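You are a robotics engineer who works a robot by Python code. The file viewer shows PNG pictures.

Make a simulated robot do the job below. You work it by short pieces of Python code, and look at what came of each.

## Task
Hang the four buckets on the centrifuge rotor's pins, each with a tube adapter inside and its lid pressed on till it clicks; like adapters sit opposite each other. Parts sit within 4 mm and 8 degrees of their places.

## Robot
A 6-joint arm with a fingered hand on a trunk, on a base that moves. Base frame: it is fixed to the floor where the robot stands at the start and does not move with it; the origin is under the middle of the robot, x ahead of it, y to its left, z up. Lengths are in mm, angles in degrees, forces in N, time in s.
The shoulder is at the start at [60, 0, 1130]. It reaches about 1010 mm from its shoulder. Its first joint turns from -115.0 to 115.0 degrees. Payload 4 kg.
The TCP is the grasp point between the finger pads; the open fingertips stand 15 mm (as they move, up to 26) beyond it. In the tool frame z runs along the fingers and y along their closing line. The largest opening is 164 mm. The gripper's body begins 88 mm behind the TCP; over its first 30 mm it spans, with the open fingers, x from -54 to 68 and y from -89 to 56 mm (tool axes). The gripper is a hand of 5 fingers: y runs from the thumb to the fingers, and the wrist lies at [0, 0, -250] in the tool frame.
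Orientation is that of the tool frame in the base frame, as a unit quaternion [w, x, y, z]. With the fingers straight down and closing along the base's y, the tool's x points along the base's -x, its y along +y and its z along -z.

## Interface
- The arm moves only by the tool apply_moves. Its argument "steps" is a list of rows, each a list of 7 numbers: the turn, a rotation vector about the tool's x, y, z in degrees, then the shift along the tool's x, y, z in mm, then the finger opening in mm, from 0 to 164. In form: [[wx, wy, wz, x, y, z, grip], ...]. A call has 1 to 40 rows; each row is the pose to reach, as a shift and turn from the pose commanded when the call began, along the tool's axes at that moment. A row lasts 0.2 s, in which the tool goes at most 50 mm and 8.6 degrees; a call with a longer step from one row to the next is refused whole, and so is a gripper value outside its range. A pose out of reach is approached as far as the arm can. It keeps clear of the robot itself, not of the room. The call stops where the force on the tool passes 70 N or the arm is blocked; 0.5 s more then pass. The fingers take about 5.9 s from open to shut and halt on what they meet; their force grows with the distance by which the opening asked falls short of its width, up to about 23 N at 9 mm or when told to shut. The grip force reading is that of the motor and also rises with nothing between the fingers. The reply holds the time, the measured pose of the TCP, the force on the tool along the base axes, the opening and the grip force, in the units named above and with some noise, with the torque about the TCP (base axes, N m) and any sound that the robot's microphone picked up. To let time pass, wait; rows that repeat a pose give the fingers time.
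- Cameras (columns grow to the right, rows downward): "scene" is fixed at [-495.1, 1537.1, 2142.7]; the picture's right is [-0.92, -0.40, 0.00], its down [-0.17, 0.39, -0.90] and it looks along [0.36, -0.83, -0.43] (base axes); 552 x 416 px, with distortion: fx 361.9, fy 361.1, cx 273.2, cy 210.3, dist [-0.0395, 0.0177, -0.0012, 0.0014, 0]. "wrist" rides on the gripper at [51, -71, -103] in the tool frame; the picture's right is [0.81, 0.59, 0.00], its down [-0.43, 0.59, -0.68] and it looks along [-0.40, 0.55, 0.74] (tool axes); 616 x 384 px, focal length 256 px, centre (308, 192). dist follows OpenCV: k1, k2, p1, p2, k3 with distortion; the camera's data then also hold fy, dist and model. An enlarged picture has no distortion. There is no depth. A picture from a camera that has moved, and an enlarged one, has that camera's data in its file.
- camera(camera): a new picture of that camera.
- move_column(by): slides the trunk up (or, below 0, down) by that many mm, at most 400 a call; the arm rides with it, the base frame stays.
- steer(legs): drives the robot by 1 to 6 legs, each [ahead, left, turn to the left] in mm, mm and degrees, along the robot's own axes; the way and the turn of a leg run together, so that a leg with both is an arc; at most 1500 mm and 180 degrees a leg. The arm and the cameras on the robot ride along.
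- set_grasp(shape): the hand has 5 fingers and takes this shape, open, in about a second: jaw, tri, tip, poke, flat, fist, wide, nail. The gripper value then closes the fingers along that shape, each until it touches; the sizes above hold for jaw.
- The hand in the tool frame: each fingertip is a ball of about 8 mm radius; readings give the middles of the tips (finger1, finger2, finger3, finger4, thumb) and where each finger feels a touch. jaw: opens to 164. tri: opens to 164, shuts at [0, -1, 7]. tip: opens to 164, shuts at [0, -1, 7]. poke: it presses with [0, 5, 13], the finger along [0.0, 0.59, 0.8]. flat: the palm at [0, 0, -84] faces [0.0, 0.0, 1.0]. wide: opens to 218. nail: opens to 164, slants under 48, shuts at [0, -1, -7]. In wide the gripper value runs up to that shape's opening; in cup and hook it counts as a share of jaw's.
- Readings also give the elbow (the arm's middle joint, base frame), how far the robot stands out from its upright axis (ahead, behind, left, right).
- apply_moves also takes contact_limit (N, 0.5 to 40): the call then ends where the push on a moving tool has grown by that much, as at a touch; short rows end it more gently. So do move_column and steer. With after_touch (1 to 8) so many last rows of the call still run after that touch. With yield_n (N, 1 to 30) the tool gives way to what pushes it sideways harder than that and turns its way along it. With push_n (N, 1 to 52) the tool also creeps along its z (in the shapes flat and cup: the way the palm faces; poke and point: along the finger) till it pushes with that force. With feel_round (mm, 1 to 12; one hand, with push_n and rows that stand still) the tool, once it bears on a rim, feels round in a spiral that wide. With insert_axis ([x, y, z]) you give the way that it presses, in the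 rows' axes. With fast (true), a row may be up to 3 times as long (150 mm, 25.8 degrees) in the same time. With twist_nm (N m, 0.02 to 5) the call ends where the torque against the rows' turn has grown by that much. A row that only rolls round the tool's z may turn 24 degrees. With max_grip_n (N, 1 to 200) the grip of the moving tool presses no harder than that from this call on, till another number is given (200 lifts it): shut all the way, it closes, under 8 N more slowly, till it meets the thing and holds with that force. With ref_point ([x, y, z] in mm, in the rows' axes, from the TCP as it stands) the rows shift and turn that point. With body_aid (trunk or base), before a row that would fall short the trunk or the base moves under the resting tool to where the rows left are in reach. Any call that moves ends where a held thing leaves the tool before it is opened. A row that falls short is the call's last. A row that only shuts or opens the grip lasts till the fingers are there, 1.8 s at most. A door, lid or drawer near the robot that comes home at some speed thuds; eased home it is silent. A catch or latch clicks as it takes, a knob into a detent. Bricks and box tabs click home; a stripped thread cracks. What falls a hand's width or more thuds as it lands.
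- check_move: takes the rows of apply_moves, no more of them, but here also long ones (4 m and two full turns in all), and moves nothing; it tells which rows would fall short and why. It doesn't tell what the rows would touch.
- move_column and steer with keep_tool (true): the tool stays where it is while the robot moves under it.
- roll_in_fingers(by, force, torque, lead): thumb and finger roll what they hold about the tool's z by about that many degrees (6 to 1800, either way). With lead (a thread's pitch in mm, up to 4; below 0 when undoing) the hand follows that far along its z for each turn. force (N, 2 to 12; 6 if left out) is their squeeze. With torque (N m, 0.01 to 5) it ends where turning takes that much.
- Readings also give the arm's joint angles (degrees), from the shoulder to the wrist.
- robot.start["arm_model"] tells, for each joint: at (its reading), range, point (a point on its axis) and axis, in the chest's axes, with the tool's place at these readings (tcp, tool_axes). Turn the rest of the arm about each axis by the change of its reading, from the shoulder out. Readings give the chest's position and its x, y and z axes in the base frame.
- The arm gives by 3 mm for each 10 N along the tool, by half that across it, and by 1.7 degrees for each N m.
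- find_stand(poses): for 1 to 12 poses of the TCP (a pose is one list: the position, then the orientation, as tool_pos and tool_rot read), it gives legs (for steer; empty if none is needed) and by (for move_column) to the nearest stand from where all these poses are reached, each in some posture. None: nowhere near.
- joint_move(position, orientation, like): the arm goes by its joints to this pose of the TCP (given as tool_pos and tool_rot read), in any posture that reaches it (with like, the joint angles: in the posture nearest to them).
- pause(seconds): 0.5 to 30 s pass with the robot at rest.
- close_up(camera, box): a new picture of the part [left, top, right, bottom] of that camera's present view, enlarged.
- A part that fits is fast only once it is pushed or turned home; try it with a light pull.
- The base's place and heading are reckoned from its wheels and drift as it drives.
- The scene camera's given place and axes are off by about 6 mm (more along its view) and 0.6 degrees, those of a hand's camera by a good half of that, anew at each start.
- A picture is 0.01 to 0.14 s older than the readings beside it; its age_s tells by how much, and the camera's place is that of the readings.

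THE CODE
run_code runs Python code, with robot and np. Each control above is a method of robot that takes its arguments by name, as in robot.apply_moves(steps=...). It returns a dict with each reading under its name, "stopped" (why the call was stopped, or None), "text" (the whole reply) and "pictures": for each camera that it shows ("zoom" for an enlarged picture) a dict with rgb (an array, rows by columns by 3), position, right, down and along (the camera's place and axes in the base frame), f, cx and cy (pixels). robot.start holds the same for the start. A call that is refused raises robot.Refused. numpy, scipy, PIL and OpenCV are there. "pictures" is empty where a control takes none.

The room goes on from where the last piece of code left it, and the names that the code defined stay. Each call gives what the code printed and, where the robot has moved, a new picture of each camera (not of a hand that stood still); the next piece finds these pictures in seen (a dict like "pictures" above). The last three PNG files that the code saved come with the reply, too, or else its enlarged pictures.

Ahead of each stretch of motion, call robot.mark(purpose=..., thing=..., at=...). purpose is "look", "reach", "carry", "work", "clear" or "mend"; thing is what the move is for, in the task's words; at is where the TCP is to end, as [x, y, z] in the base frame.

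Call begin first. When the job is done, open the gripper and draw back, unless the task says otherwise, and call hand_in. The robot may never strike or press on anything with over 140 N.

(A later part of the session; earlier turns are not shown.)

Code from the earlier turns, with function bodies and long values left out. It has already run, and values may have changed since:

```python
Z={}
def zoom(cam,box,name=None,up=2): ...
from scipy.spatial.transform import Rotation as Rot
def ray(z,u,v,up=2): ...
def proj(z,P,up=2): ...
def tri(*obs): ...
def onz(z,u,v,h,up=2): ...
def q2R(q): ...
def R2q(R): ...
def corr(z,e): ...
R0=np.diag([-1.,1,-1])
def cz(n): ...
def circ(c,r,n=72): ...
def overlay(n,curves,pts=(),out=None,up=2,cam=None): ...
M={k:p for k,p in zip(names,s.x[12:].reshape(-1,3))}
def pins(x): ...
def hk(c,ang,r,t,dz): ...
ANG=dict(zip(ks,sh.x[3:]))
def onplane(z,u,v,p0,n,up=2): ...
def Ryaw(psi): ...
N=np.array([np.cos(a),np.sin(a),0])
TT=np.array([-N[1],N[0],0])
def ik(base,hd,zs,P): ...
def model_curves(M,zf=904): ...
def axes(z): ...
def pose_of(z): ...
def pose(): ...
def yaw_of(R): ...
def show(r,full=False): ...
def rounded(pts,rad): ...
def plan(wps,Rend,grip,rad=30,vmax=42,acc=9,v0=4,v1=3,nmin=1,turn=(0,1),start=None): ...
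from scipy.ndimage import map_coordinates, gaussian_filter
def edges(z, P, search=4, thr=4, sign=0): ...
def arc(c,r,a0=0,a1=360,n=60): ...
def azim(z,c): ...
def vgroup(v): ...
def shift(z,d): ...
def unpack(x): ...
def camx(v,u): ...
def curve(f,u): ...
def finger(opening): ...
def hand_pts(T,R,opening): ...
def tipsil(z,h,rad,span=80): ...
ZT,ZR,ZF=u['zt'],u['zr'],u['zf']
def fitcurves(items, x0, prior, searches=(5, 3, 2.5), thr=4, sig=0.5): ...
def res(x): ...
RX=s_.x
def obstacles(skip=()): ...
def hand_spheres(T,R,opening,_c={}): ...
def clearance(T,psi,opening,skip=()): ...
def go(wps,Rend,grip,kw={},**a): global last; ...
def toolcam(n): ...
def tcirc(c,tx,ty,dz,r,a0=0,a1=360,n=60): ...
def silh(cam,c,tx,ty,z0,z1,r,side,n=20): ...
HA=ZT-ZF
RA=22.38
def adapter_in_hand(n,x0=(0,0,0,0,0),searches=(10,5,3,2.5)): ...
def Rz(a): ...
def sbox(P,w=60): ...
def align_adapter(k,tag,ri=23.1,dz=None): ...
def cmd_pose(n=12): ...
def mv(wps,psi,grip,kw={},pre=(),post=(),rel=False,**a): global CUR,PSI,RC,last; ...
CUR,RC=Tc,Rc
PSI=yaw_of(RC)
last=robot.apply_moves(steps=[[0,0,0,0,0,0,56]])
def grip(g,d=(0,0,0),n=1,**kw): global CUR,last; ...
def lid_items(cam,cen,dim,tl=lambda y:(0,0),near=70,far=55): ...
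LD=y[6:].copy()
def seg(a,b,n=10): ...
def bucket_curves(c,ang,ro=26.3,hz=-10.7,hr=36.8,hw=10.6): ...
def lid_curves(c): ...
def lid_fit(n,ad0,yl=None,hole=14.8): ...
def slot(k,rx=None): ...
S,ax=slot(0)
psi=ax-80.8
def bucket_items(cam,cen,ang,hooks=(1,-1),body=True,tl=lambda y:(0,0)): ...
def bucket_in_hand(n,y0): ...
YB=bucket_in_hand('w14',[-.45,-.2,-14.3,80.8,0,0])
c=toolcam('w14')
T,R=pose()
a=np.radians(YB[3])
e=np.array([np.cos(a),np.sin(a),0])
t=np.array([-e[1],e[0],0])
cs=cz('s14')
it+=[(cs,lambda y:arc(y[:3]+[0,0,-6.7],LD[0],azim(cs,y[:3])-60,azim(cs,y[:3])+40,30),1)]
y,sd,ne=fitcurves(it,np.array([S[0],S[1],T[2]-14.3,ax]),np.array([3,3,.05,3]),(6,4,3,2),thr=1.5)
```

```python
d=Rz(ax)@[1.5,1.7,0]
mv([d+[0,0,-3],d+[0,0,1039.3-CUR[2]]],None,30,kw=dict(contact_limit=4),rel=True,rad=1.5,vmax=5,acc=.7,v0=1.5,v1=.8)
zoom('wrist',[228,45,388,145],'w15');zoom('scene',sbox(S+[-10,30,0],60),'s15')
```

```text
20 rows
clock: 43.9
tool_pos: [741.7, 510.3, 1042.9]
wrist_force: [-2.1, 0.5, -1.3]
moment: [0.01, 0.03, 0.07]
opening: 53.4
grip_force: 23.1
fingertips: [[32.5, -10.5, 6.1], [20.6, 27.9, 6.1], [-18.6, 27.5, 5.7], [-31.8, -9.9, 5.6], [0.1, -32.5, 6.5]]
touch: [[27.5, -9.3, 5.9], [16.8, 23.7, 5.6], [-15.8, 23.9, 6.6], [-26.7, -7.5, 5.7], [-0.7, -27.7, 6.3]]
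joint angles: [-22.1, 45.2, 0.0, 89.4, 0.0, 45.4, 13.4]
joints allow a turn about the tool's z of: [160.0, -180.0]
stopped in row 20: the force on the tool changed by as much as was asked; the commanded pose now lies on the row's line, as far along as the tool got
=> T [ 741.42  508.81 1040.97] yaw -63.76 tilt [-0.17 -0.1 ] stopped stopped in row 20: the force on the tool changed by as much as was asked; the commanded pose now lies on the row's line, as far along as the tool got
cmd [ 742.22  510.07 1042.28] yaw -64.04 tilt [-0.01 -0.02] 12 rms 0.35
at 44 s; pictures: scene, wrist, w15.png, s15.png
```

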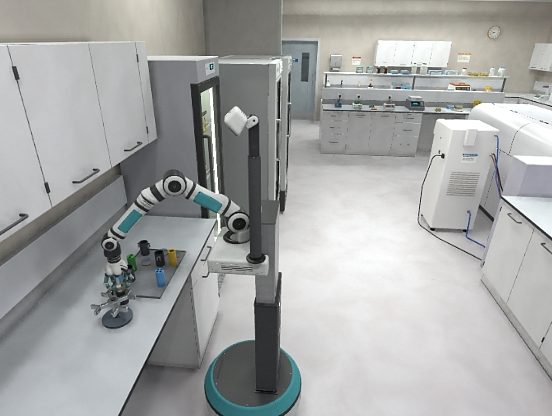

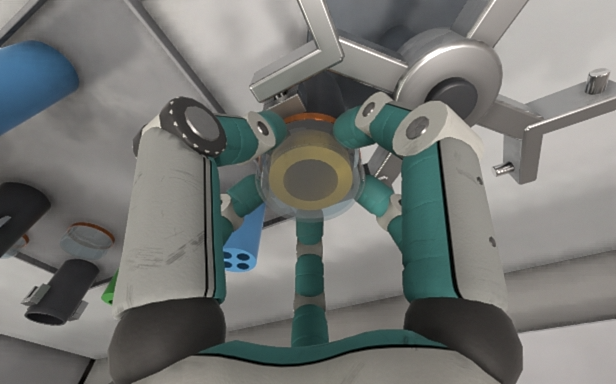

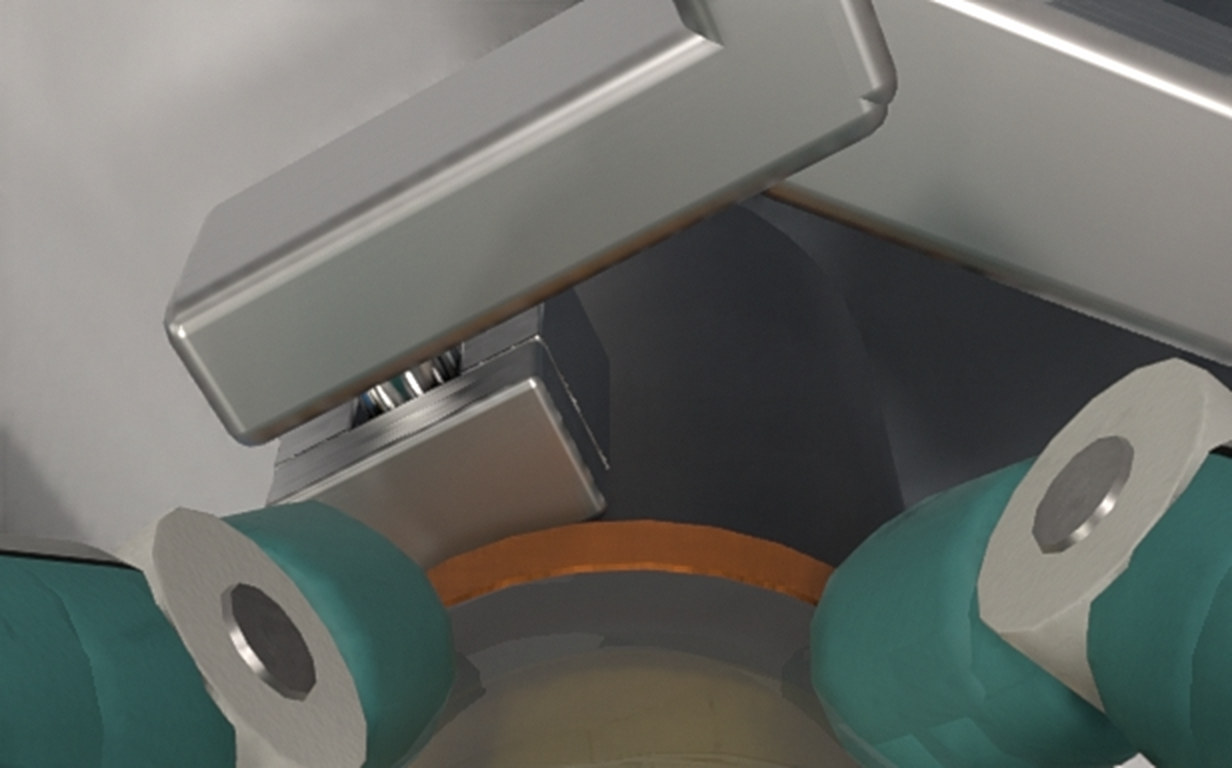

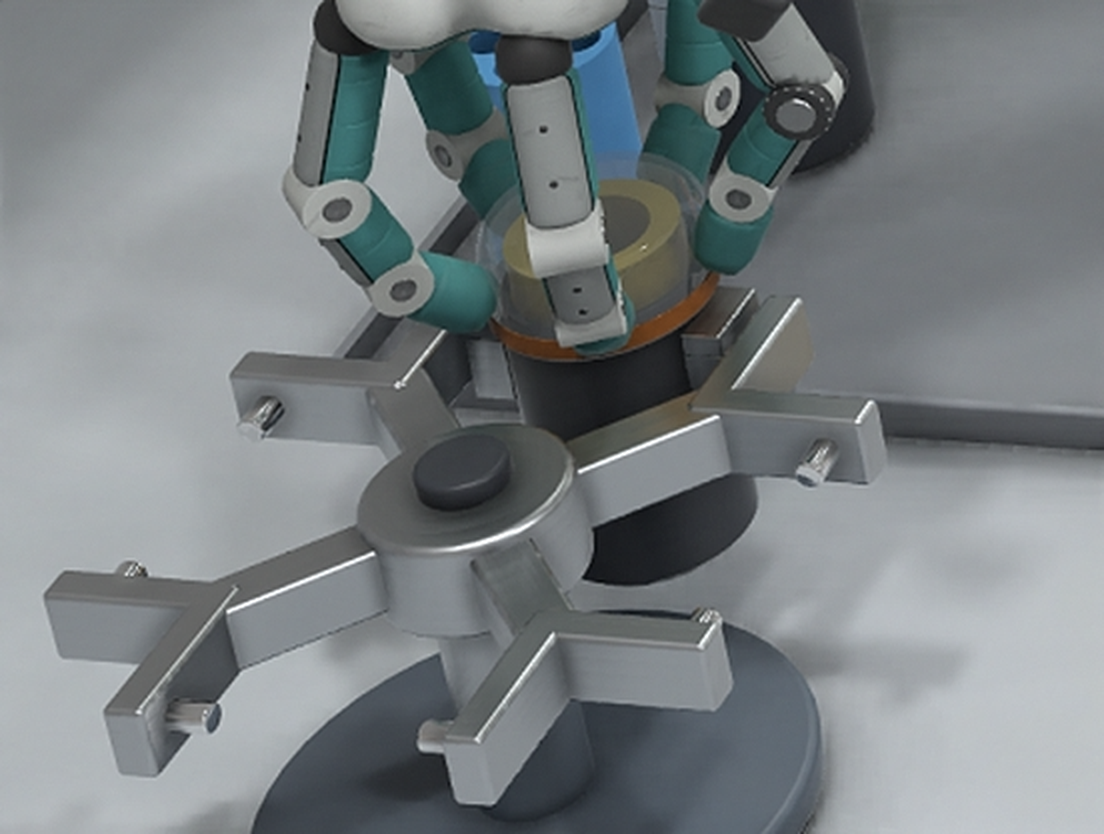

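```python
robot.mark(purpose='clear',thing='bucket',at=[742,510,1042])
grip(67)
p=M['Y2']
robot.mark(purpose='reach',thing='yellow tube adapter',at=[float(p[0]),float(p[1]),1002])
mv([[CUR[0],CUR[1],1095],[p[0],p[1],1070],[p[0],p[1],1028]],-66,lambda f,w:67 if f<.15 else 60,rad=[28,35])
zoom('wrist',[208,65,408,235],'w16');ya=adapter_in_hand('w16',[0,0,ZT-CUR[2],0,0])
zoom('scene',sbox([725,560,990],60),'s16');overlay('s16',bucket_curves(S+[0,0,20.7],ax),pins(RX))
```

```text
clock: 45.1
tool_pos: [742.0, 510.4, 1042.6]
wrist_force: [-0.4, -0.5, 0.1]
mean force: [-0.93, 0.15, 0.44]
moment: [0.01, -0.01, -0.01]
opening: 69.9
grip_force: 0.0
fingertips: [[39.4, -13.1, 6.3], [24.5, 33.6, 5.9], [-24.1, 34.6, 6.2], [-39.1, -13.6, 5.9], [-0.1, -41.3, 5.7]]
joint angles: [-22.2, 45.3, 0.0, 89.3, -0.1, 45.4, 13.6]
joints allow a turn about the tool's z of: [160.0, -180.0]
=> T [ 741.44  509.72 1041.72] yaw -63.86 tilt [-0.04 -0.29] stopped None
16 rows
clock: 49.3
tool_pos: [749.6, 94.5, 1026.0]
wrist_force: [0.3, -0.2, 0.5]
moment: [-0.01, 0.0, -0.01]
opening: 60.1
grip_force: 0.1
fingertips: [[36.3, -12.5, 6.5], [21.8, 29.1, 6.6], [-21.7, 31.1, 7.1], [-36.0, -12.3, 5.4], [0.0, -38.7, 6.9]]
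joint angles: [22.0, 32.9, 0.0, 116.1, 0.3, 30.9, -29.1]
joints allow a turn about the tool's z of: [200.0, -140.0]
=> T [ 749.29   92.88 1026.56] yaw -65.78 tilt [0.13 0.11] stopped None
in hand [ -0.63   1.45 -25.08  -0.07   0.2 ] [0.06 0.07 0.12 0.04 0.04] [55, 28, 10, 10]
at 49 s; pictures: scene, wrist, o_w16.png, s16.png, o_s16.png
```

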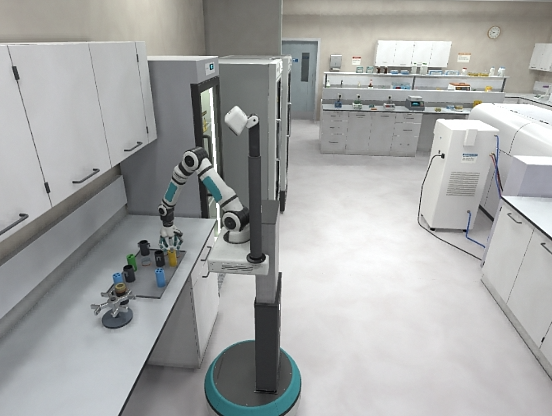

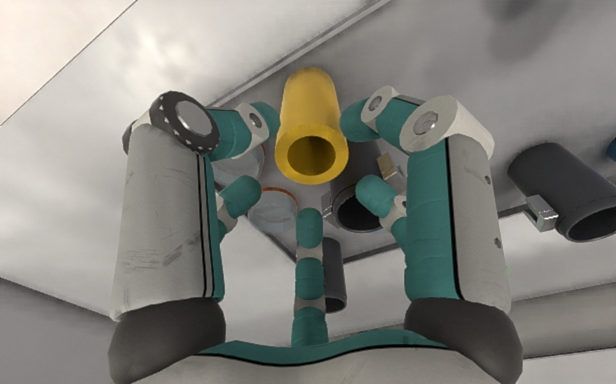

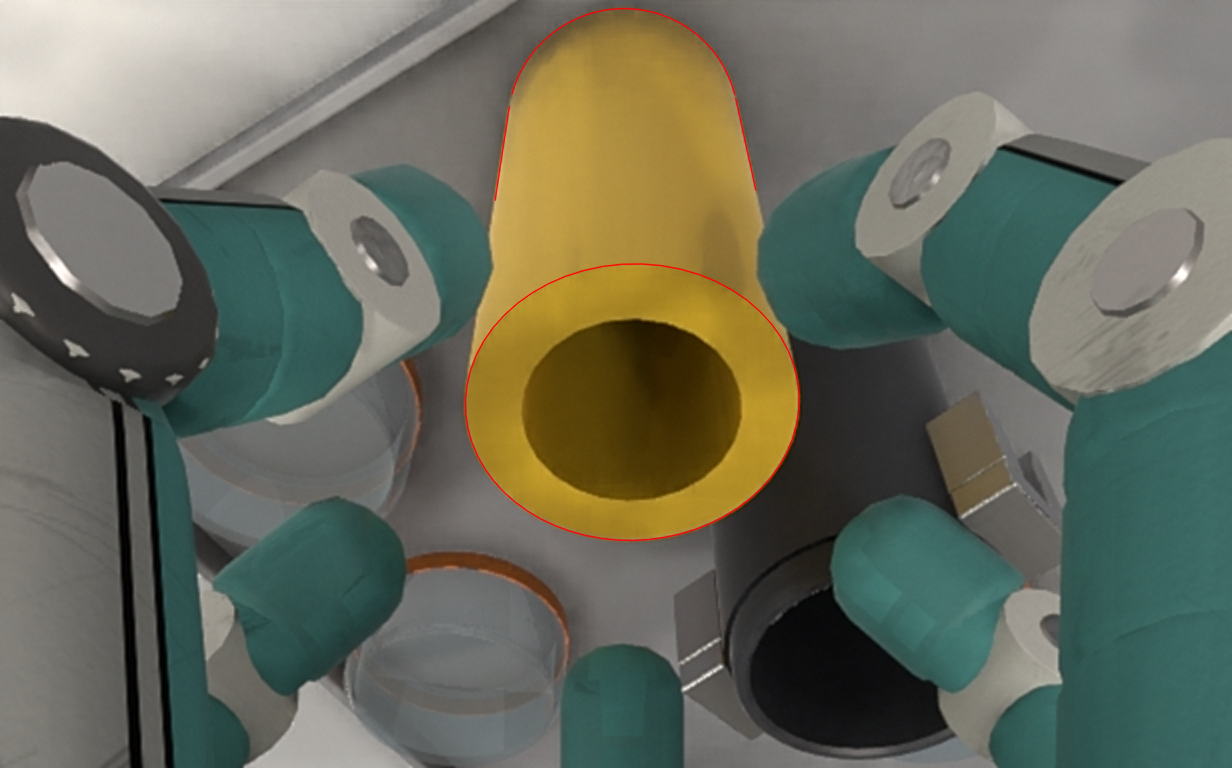

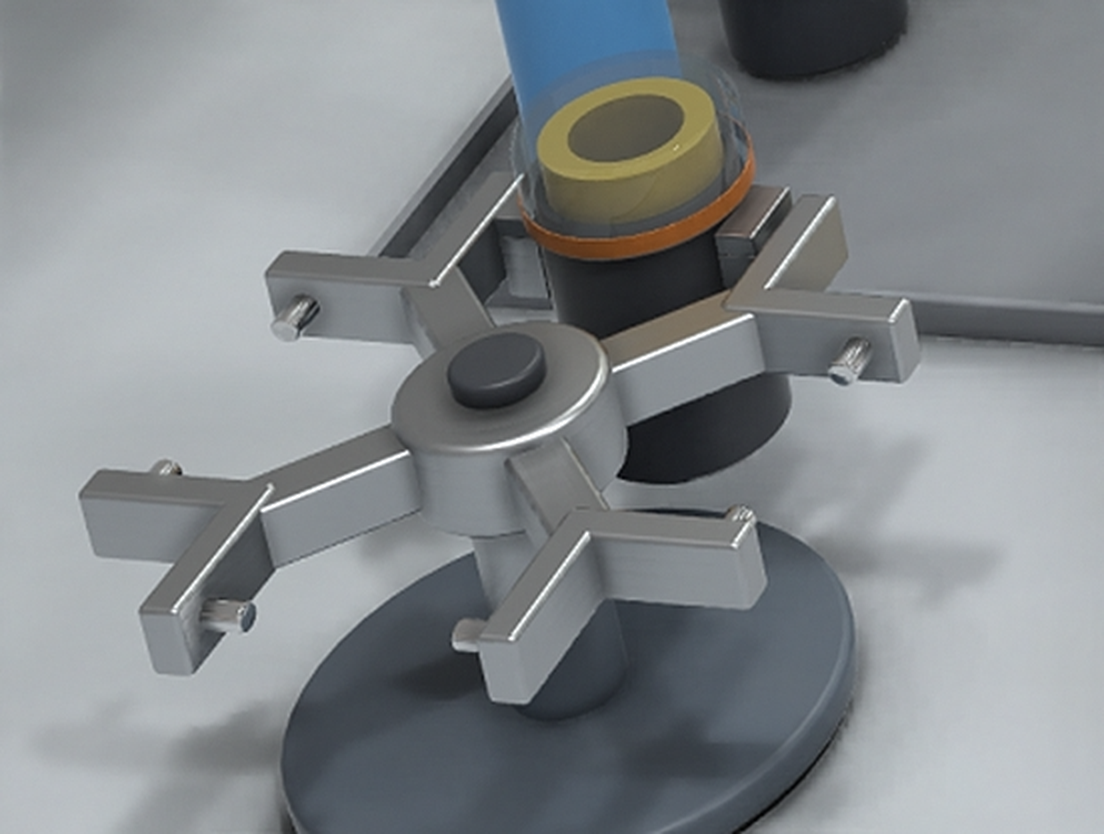

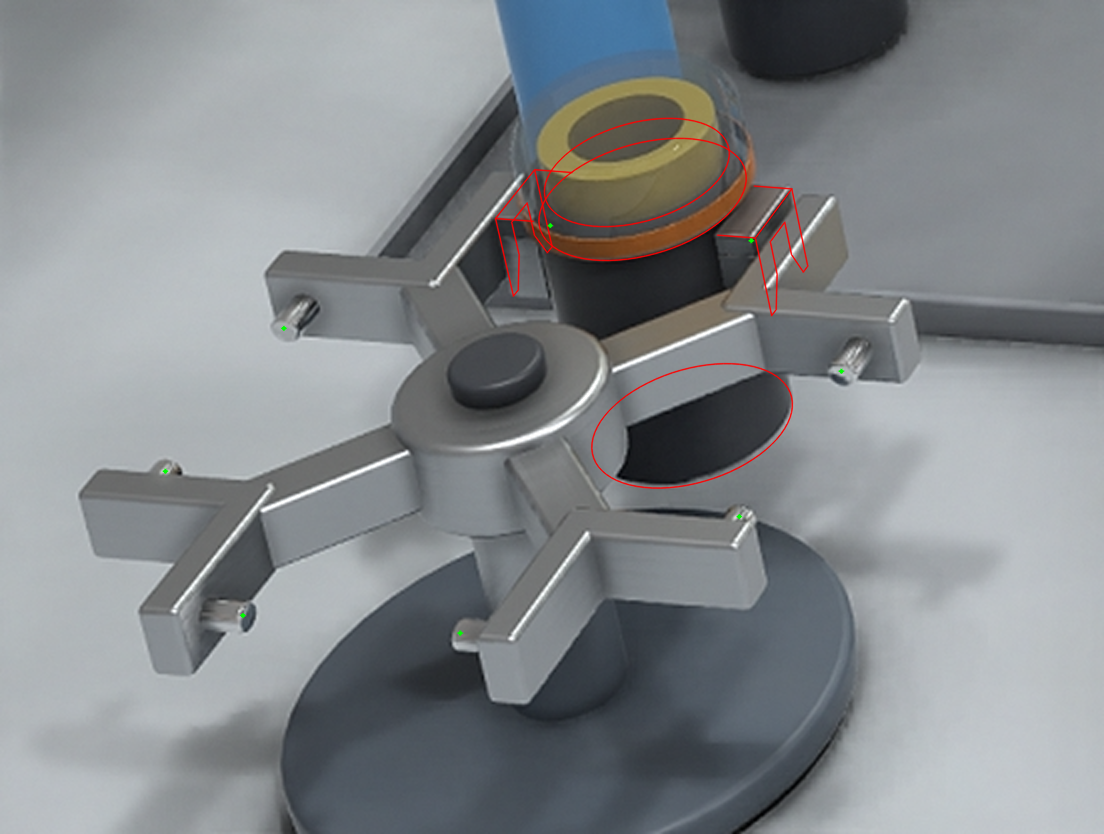

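```python
def take_adapter(ya):
    d=Rz(PSI)@[ya[0],ya[1],0]*.8
    mv([d+[0,0,-8],d+[0,0,ya[2]]],None,60,rel=True,rad=4,acc=5,v1=2)
    grip(30,n=2,max_grip_n=14)
    assert 37<last['opening']<46
take_adapter(ya)
p=M['kD']
robot.mark(purpose='carry',thing='yellow tube adapter',at=[float(p[0]),float(p[1]),1008])
mv([[CUR[0],CUR[1],1124],[p[0],p[1],1122],[p[0],p[1],1095]],-48,30,rad=[28,24],turn=(.25,.9),v1=2)
zoom('wrist',[228,55,388,225],'w17');ya=adapter_in_hand('w17',[0,0,1,0,0])
y=align_adapter('kD','18',23.5)
```

```text
4 rows
clock: 50.5
tool_pos: [751.8, 96.0, 1001.6]
wrist_force: [-0.4, 0.3, 0.0]
moment: [-0.01, -0.05, -0.04]
opening: 60.1
grip_force: 0.0
fingertips: [[36.3, -12.5, 6.5], [21.8, 29.1, 6.6], [-21.7, 31.1, 7.1], [-36.0, -12.3, 5.4], [0.0, -38.7, 6.9]]
joint angles: [21.7, 36.5, 0.0, 115.1, 0.4, 28.3, -28.9]
joints allow a turn about the tool's z of: [200.0, -140.0]
=> T [ 751.9    94.59 1001.78] yaw -65.81 tilt [0.14 0.09] stopped None
clock: 51.8
tool_pos: [751.8, 95.9, 1001.4]
wrist_force: [-0.2, 0.7, -0.1]
mean force: [0.06, -0.06, 0.07]
moment: [-0.02, 0.02, -0.03]
opening: 43.3
grip_force: 14.2
fingertips: [[26.0, -8.8, 5.5], [16.3, 21.8, 6.3], [-15.5, 22.9, 5.2], [-26.3, -8.1, 5.1], [-0.1, -27.6, 5.5]]
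touch: [[21.1, -7.0, 4.2], [13.8, 17.2, 5.7], [-12.4, 16.5, 6.2], [-21.3, -8.4, 4.5], [-1.5, -23.8, 5.0]]
joint angles: [21.7, 36.5, 0.0, 115.1, 0.4, 28.3, -28.9]
joints allow a turn about the tool's z of: [200.0, -140.0]
=> T [ 751.81   94.5  1001.6 ] yaw -65.80 tilt [0.15 0.09] stopped None
13 rows
clock: 54.8
tool_pos: [981.1, 68.0, 1093.3]
wrist_force: [0.1, 0.9, -0.8]
moment: [-0.01, 0.0, 0.0]
opening: 42.7
grip_force: 13.8
fingertips: [[26.0, -8.8, 5.5], [16.3, 21.8, 6.3], [-14.4, 20.6, 6.4], [-26.4, -8.9, 5.0], [-0.1, -27.6, 5.5]]
touch: [[20.9, -6.8, 4.9], [14.9, 16.8, 6.0], [-12.2, 17.6, 5.7], [-20.9, -7.4, 4.7], [-0.2, -23.1, 5.7]]
joint angles: [22.5, 57.3, 0.0, 58.7, 0.0, 64.0, -47.1]
joints allow a turn about the tool's z of: [220.0, -120.0]
=> T [ 980.16   68.17 1092.05] yaw -48.00 tilt [ 0.03 -0.  ] stopped None
in hand [ 0.33 -0.62  1.2   0.06  0.39] [0.05 0.06 0.09 0.03 0.04] [56, 30, 8, 9]
offset [-2.12 -1.25  5.35  0.17 -0.29  0.44 -0.64 23.37 23.22] sd [0.17 0.14 0.17 0.13 0.12 0.15 0.16 0.15 0.13] [14, 4, 0, 1, 50, 40, 6, 7]
at 55 s; pictures: scene, wrist, s18.png, o_w18.png, o_s18.png
```

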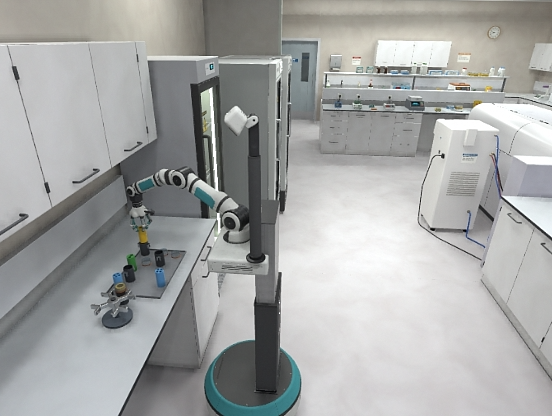

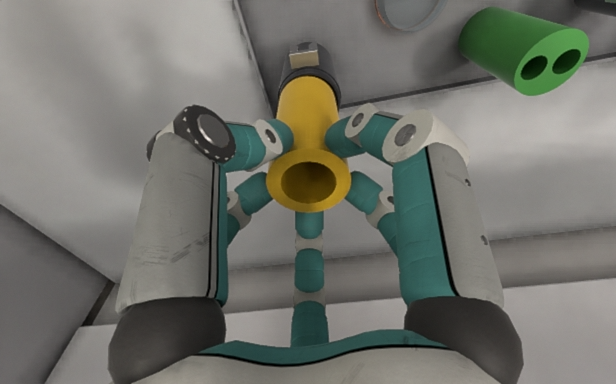

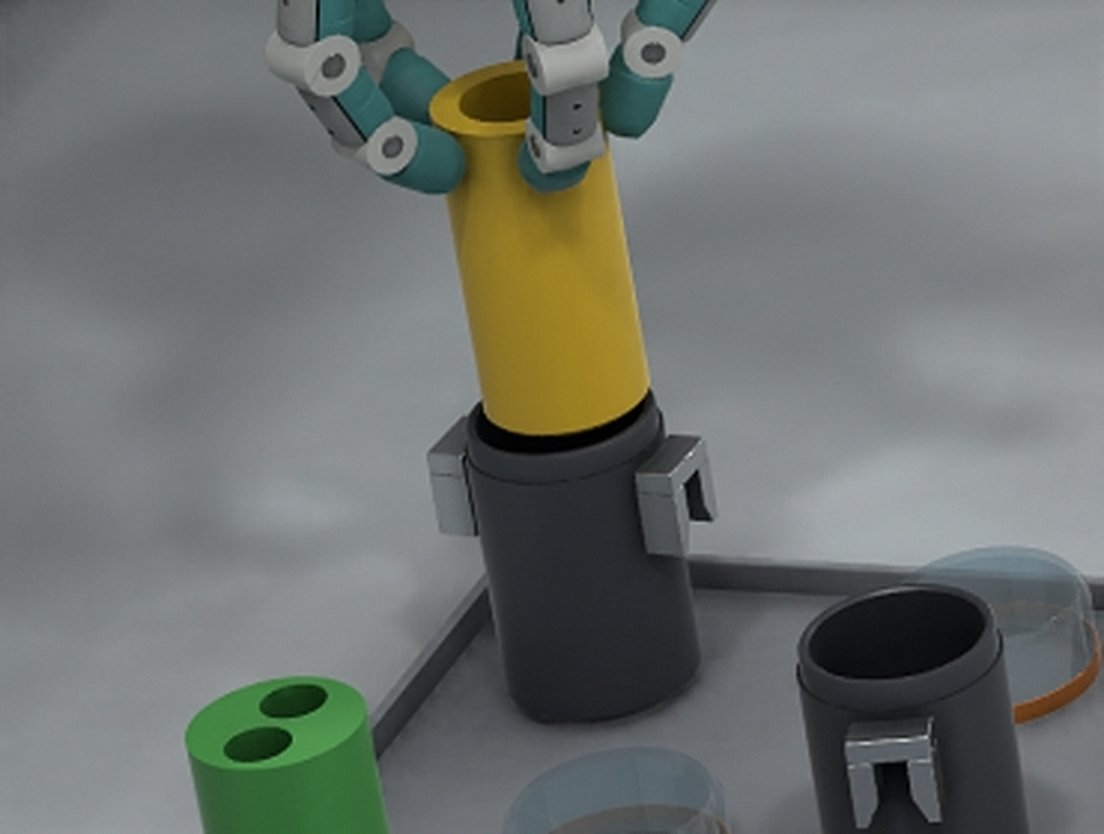

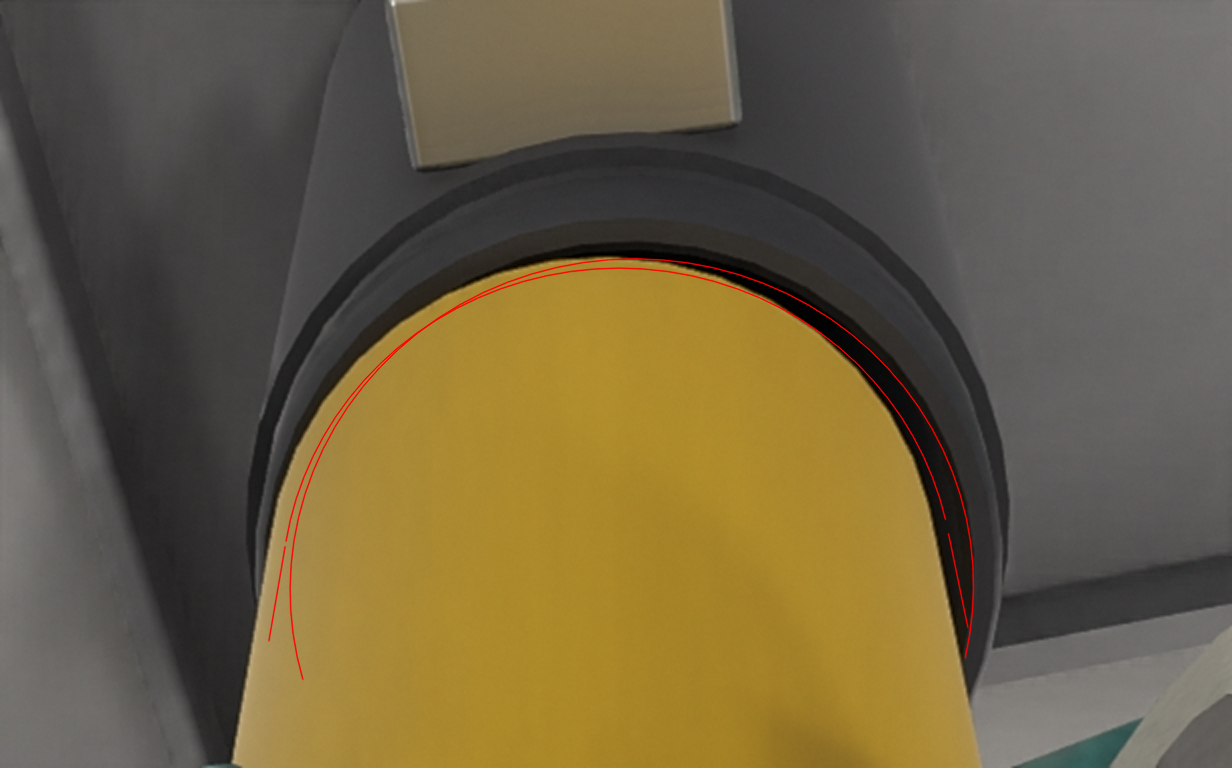

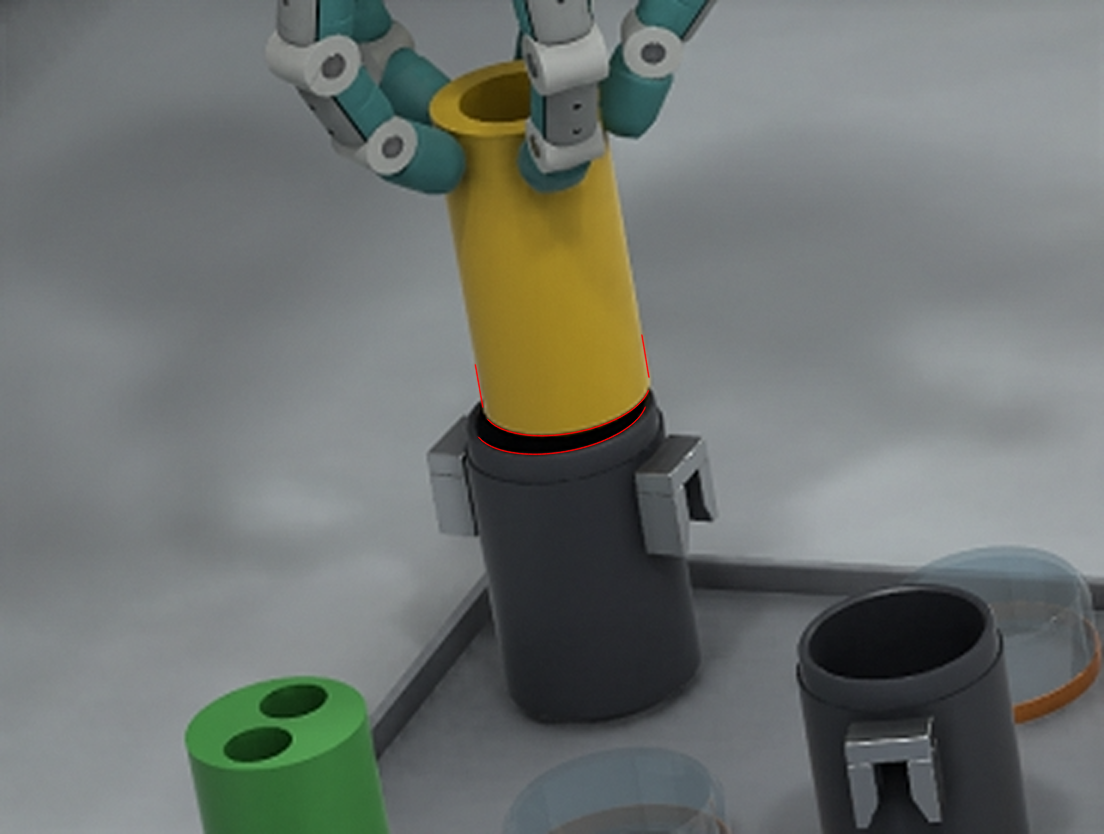

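```python
def signed_score(z,P):
    if '_g' not in z: z['_g']=gaussian_filter(np.sqrt(z['rgb'].astype(float)+4)*20,(0.8,0.8,0))
    if '_m' not in z: z['_m']=z['_g'].mean(2)
    p=proj(z,P,1);return map_coordinates(z['_m'],[p[:,1]-.5,p[:,0]-.5],order=1,mode='nearest')
def align2(k,tag,ya,new=True):
    if new: zoom('wrist',[257,55,360,119],'w'+tag);zoom('scene',sbox(M[k],50),'s'+tag)
    cw,cs=toolcam('w'+tag),cz('s'+tag);p=M[k] if k in M else np.array([780.1,258,ZR]);as_=azim(cs,p)
    T,R=pose_of(Z['w'+tag]);Q=R@R0.T
    b0=tcirc(ya[:3],ya[3],ya[4],-HA,0,n=1)[0];zr=ZR-T[2]
    best=(-1e9,)
    for dx in np.arange(-6,6.1,.3):
        for dy in np.arange(-6,6.1,.3):
            f=lambda r_:signed_score(cw,arc([dx,dy,zr-6.7],r_,234-80,234+80,24))
            m=f(26.2);sc=np.minimum(np.minimum(f(27.5)-m,f(25.1)-m),25).sum();best=max(best,(sc,dx,dy))
    rim0=np.array([best[1],best[2],zr])
    # y: adapter bottom (tool) 0:3, rim centre (tool) 3:6, scene shift 6:8
    it=[(cw,lambda y:arc(y[:3],RA,234-75,234+75,40),1),(cw,lambda y:arc(y[3:6]+[0,0,-6.7],y[8],234-100,234+100,50),1)]
    bs=lambda y:p+[y[6],y[7],0];ab=lambda y:bs(y)+Q@(y[:3]-y[3:6])
    it+=[(cs,lambda y:arc(bs(y),23.1,as_-75,as_+75,50),1),(cs,lambda y:arc(ab(y),RA,as_-75,as_+75,40),1)]
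    for sd_ in(1,-1):
        it+=[(cw,lambda y,sd_=sd_:silh(cw,y[:3],0,0,1,15,RA,sd_,8),1),(cs,lambda y,sd_=sd_:silh(cs,ab(y),0,0,1,15,RA,sd_,8),1)]
    y,sd,ne=fitcurves(it,np.r_[b0,rim0,0,0,26.8],np.array([1,1,.1,3,3,3,3,3,.2]),(4,3,2.5,2),thr=2)
    off=Q@(y[3:6]-y[:3]);print('rim minus adapter bottom',off,y,ne)
    for n,c in(('w'+tag,cw),('s'+tag,cs)): overlay(n,[f(y) for cc,f,w in it if cc is c],cam=c)
    return off
align2('kA','6',np.array([.08,-.42,1.15,-.05,.16]),False)
off=align2('kD','18',ya,False)
```

```text
rim minus adapter bottom [ 0.29  0.31 -4.31] [  0.26  -0.51 -94.24   0.45  -0.17 -98.55   0.09  -0.44  26.66] [40, 50, 50, 40, 8, 8, 8, 8]
rim minus adapter bottom [ 1.17  1.92 -4.85] [  0.32  -1.15 -94.11  -0.33   1.01 -98.95   0.22  -0.57  26.64] [40, 49, 50, 40, 8, 8, 8, 7]
at 55 s; pictures: o_s6.png, o_w18.png, o_s18.png
```

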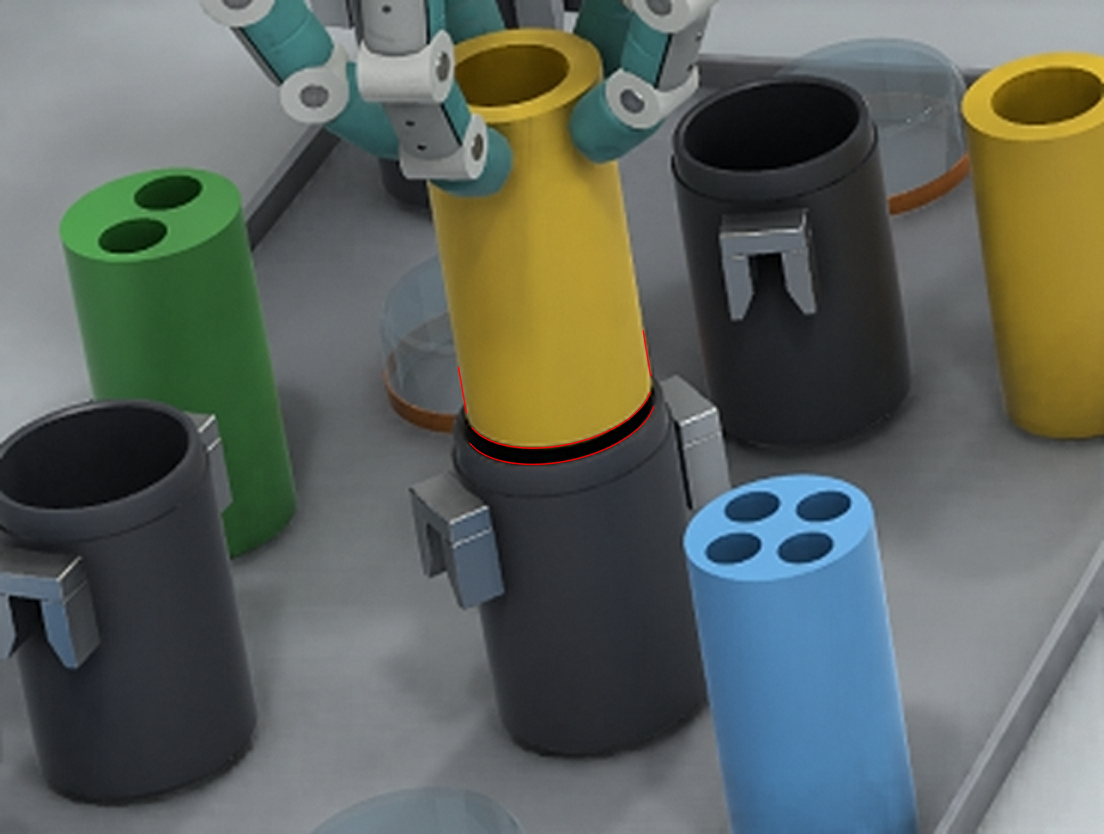

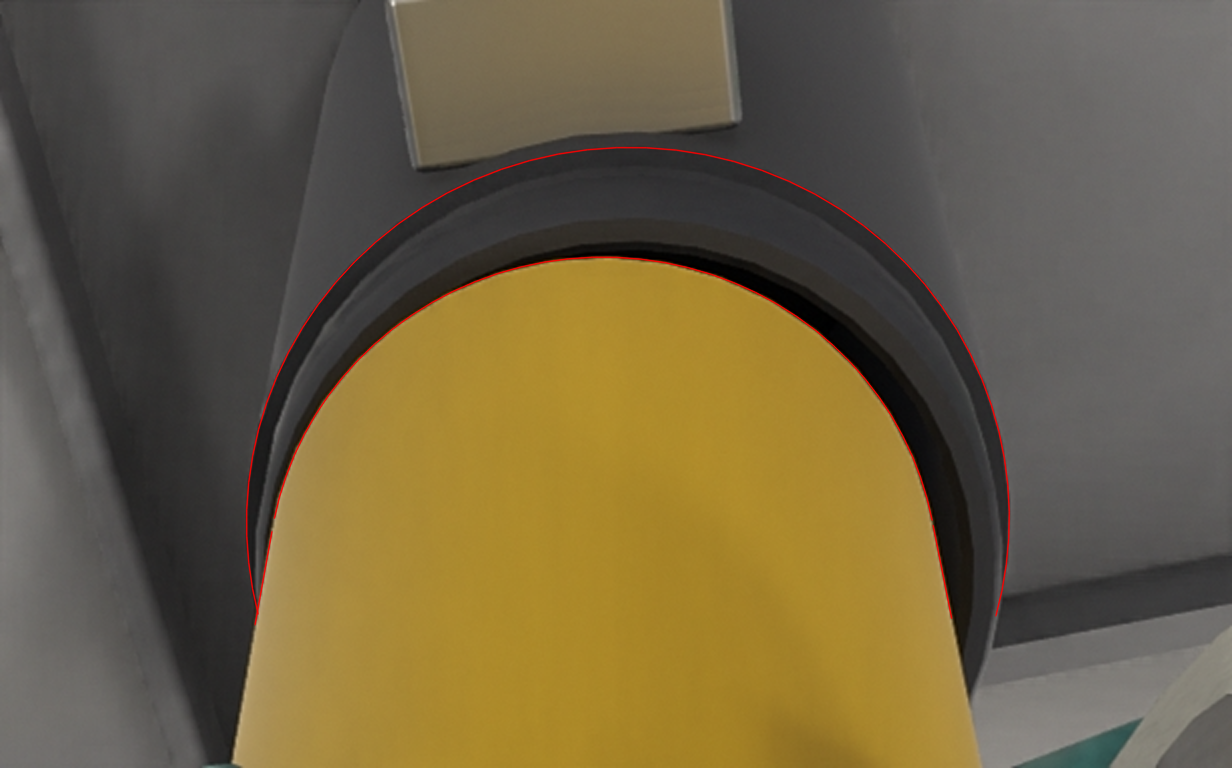

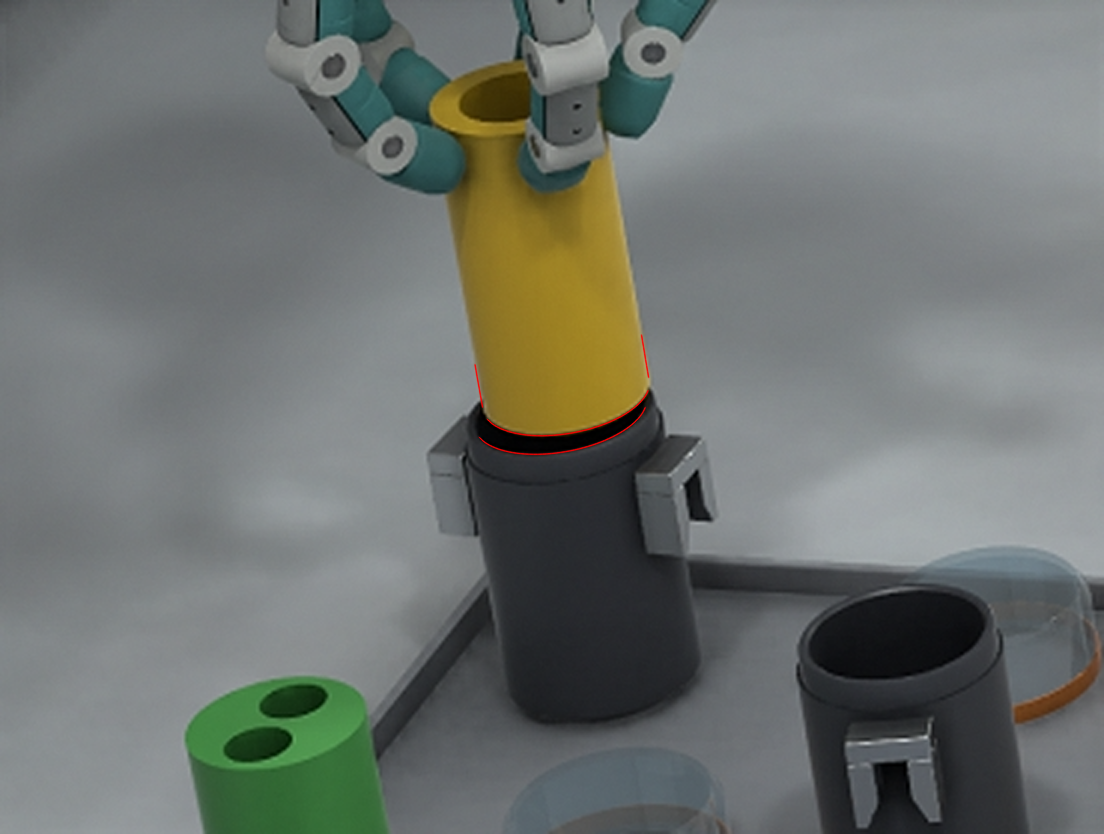

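```python
def insert(off,ya,k=.9):
    d=np.array([off[0],off[1],0])*k
    rimz=ya[2]-HA+off[2];top=Rz(PSI)@(tcirc(ya[:3],ya[3],ya[4],-HA,0,n=1)[0]-ya[:3])*[1,1,0]
    mv([d+[0,0,-1],d+[0,0,-10],d+top+[0,0,rimz+14.6]],None,30,kw=dict(contact_limit=5),rel=True,rad=1,vmax=5,acc=.7,v0=1.2,v1=1.2)
insert(off,ya)
zoom('wrist',[208,65,408,235],'w19');zoom('scene',sbox([930,50,960],60),'s19')
M['Y2']=np.array([*M['kD'][:2],1006.8])
overlay('s19',[c for k in('L2','L3','L4') for c in lid_curves(M[k])]+bucket_curves(M['kD'],ANG['kD'])+bucket_curves(M['kC'],ANG['kC']))
for ps_ in(-54,-51,-48,-45):print(ps_,[clearance([*M['L3'][:2],z_],ps_,70,['L3']) for z_ in (1000,980,960,945,929)])
```

```text
22 rows
clock: 59.6
tool_pos: [984.0, 71.1, 1009.5]
wrist_force: [-0.2, -0.6, -1.1]
moment: [0.0, 0.05, -0.02]
opening: 43.3
grip_force: 14.1
fingertips: [[26.0, -8.8, 5.5], [16.3, 21.8, 6.3], [-16.1, 19.4, 4.9], [-26.4, -8.9, 5.0], [-0.1, -27.6, 5.5]]
touch: [[20.7, -7.1, 5.4], [13.7, 17.2, 6.3], [-12.3, 17.7, 5.1], [-21.2, -9.2, 5.6], [-0.9, -22.8, 6.2]]
joint angles: [22.3, 64.9, 0.0, 57.3, 0.0, 57.7, -46.9]
joints allow a turn about the tool's z of: [220.0, -120.0]
=> T [ 981.6    70.9  1009.87] yaw -47.89 tilt [ 0.12 -0.03] stopped None
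-54 [(27.3, 'kDh'), (18.7, 'kDh'), (16.2, 'kDh'), (13.7, 'L4'), (4.9, 'L4')]
-51 [(25.3, 'kDh'), (16.0, 'kDh'), (13.1, 'kDh'), (11.3, 'kDh'), (7.3, 'L4')]
-48 [(23.5, 'kDh'), (13.3, 'kDh'), (10.0, 'kDh'), (7.9, 'kDh'), (7.4, 'kDh')]
-45 [(21.9, 'kDh'), (10.8, 'kDh'), (7.0, 'kDh'), (4.5, 'kDh'), (3.9, 'kDh')]
at 60 s; pictures: scene, wrist, w19.png, s19.png, o_s19.png
```

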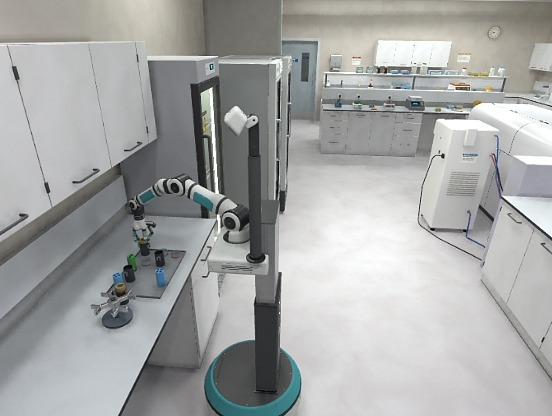

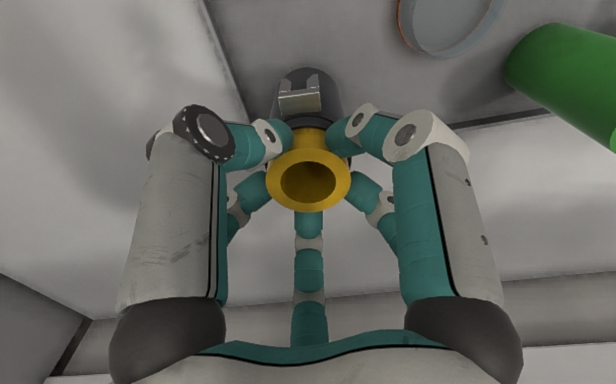

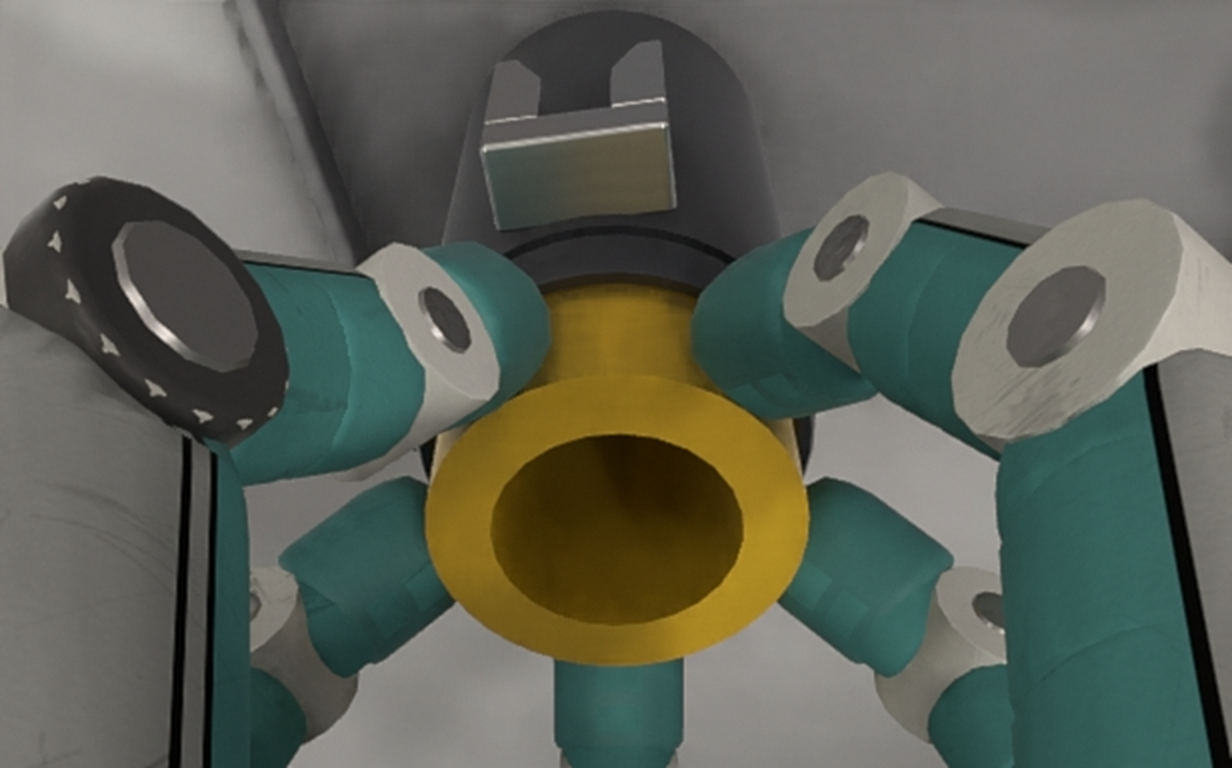

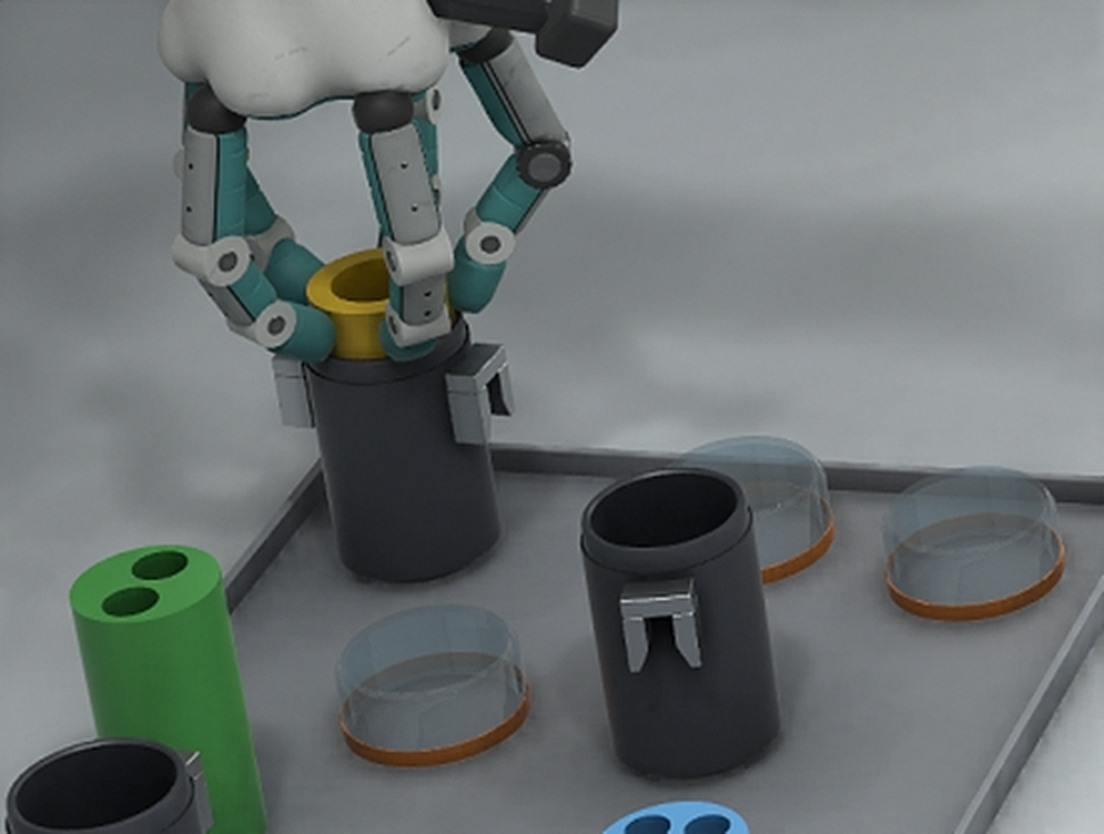

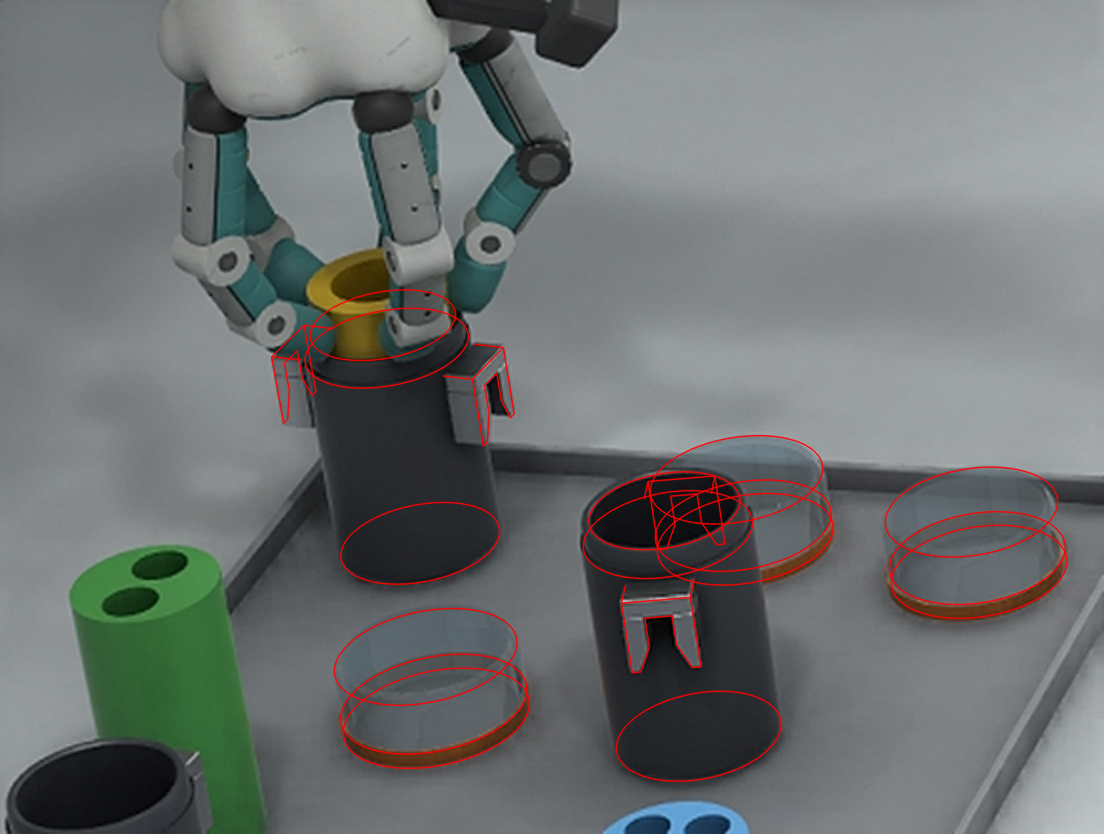

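```python
print(tri((cz('s_tray1'),809,690),(cz('w1_a'),1157,513),(cz('w2_Y'),981,46),(cz('s9'),953,668)))
print('bottom',tri((cz('s9'),956,708),(cz('w2_Y'),971,18)))
for h in(913,915):
  for n,px in [('s19',(500,447)),('s19',(1100,478)),('s19',(500,451)),('s19',(1100,482)),('s_tray2',(975,277))]:
    q=onz(cz(n),*px,h);print(h,q,'t rel L3 %.1f L4 %.1f'%((q-M['L3'])@TT,(q-M['L4'])@TT),'n rel L4 %.1f'%((q-M['L4'])@N))
q=onz(cz('s19'),860,490,ZF);print((q-M['L3'])@TT)
zoom('wrist',[150,0,350,150],'w20')
```

```text
(array([623.91, 378.7 , 913.4 ]), [0.3, 1.3, 0.2, 0.8])
bottom (array([623.6 , 378.61, 901.26]), [0.3, 0.3])
913 [990.99  16.52 913.  ] t rel L3 -40.0 L4 -52.1 n rel L4 189.4
913 [786.08 -49.71 913.  ] t rel L3 -40.8 L4 -52.9 n rel L4 -25.9
913 [989.21  18.65 913.  ] t rel L3 -37.4 L4 -49.5 n rel L4 188.4
913 [784.53 -47.53 913.  ] t rel L3 -38.2 L4 -50.3 n rel L4 -26.8
913 [763.47 -57.17 913.  ] t rel L3 -41.0 L4 -53.1 n rel L4 -49.8
915 [988.57  19.01 915.  ] t rel L3 -36.9 L4 -49.0 n rel L4 187.8
915 [783.99 -47.12 915.  ] t rel L3 -37.7 L4 -49.8 n rel L4 -27.1
915 [986.79  21.13 915.  ] t rel L3 -34.3 L4 -46.4 n rel L4 186.8
915 [782.44 -44.94 915.  ] t rel L3 -35.1 L4 -47.2 n rel L4 -28.0
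915 [761.42 -54.57 915.  ] t rel L3 -37.9 L4 -50.0 n rel L4 -50.9
-34.438842772847266
at 60 s; pictures: w20.png
```

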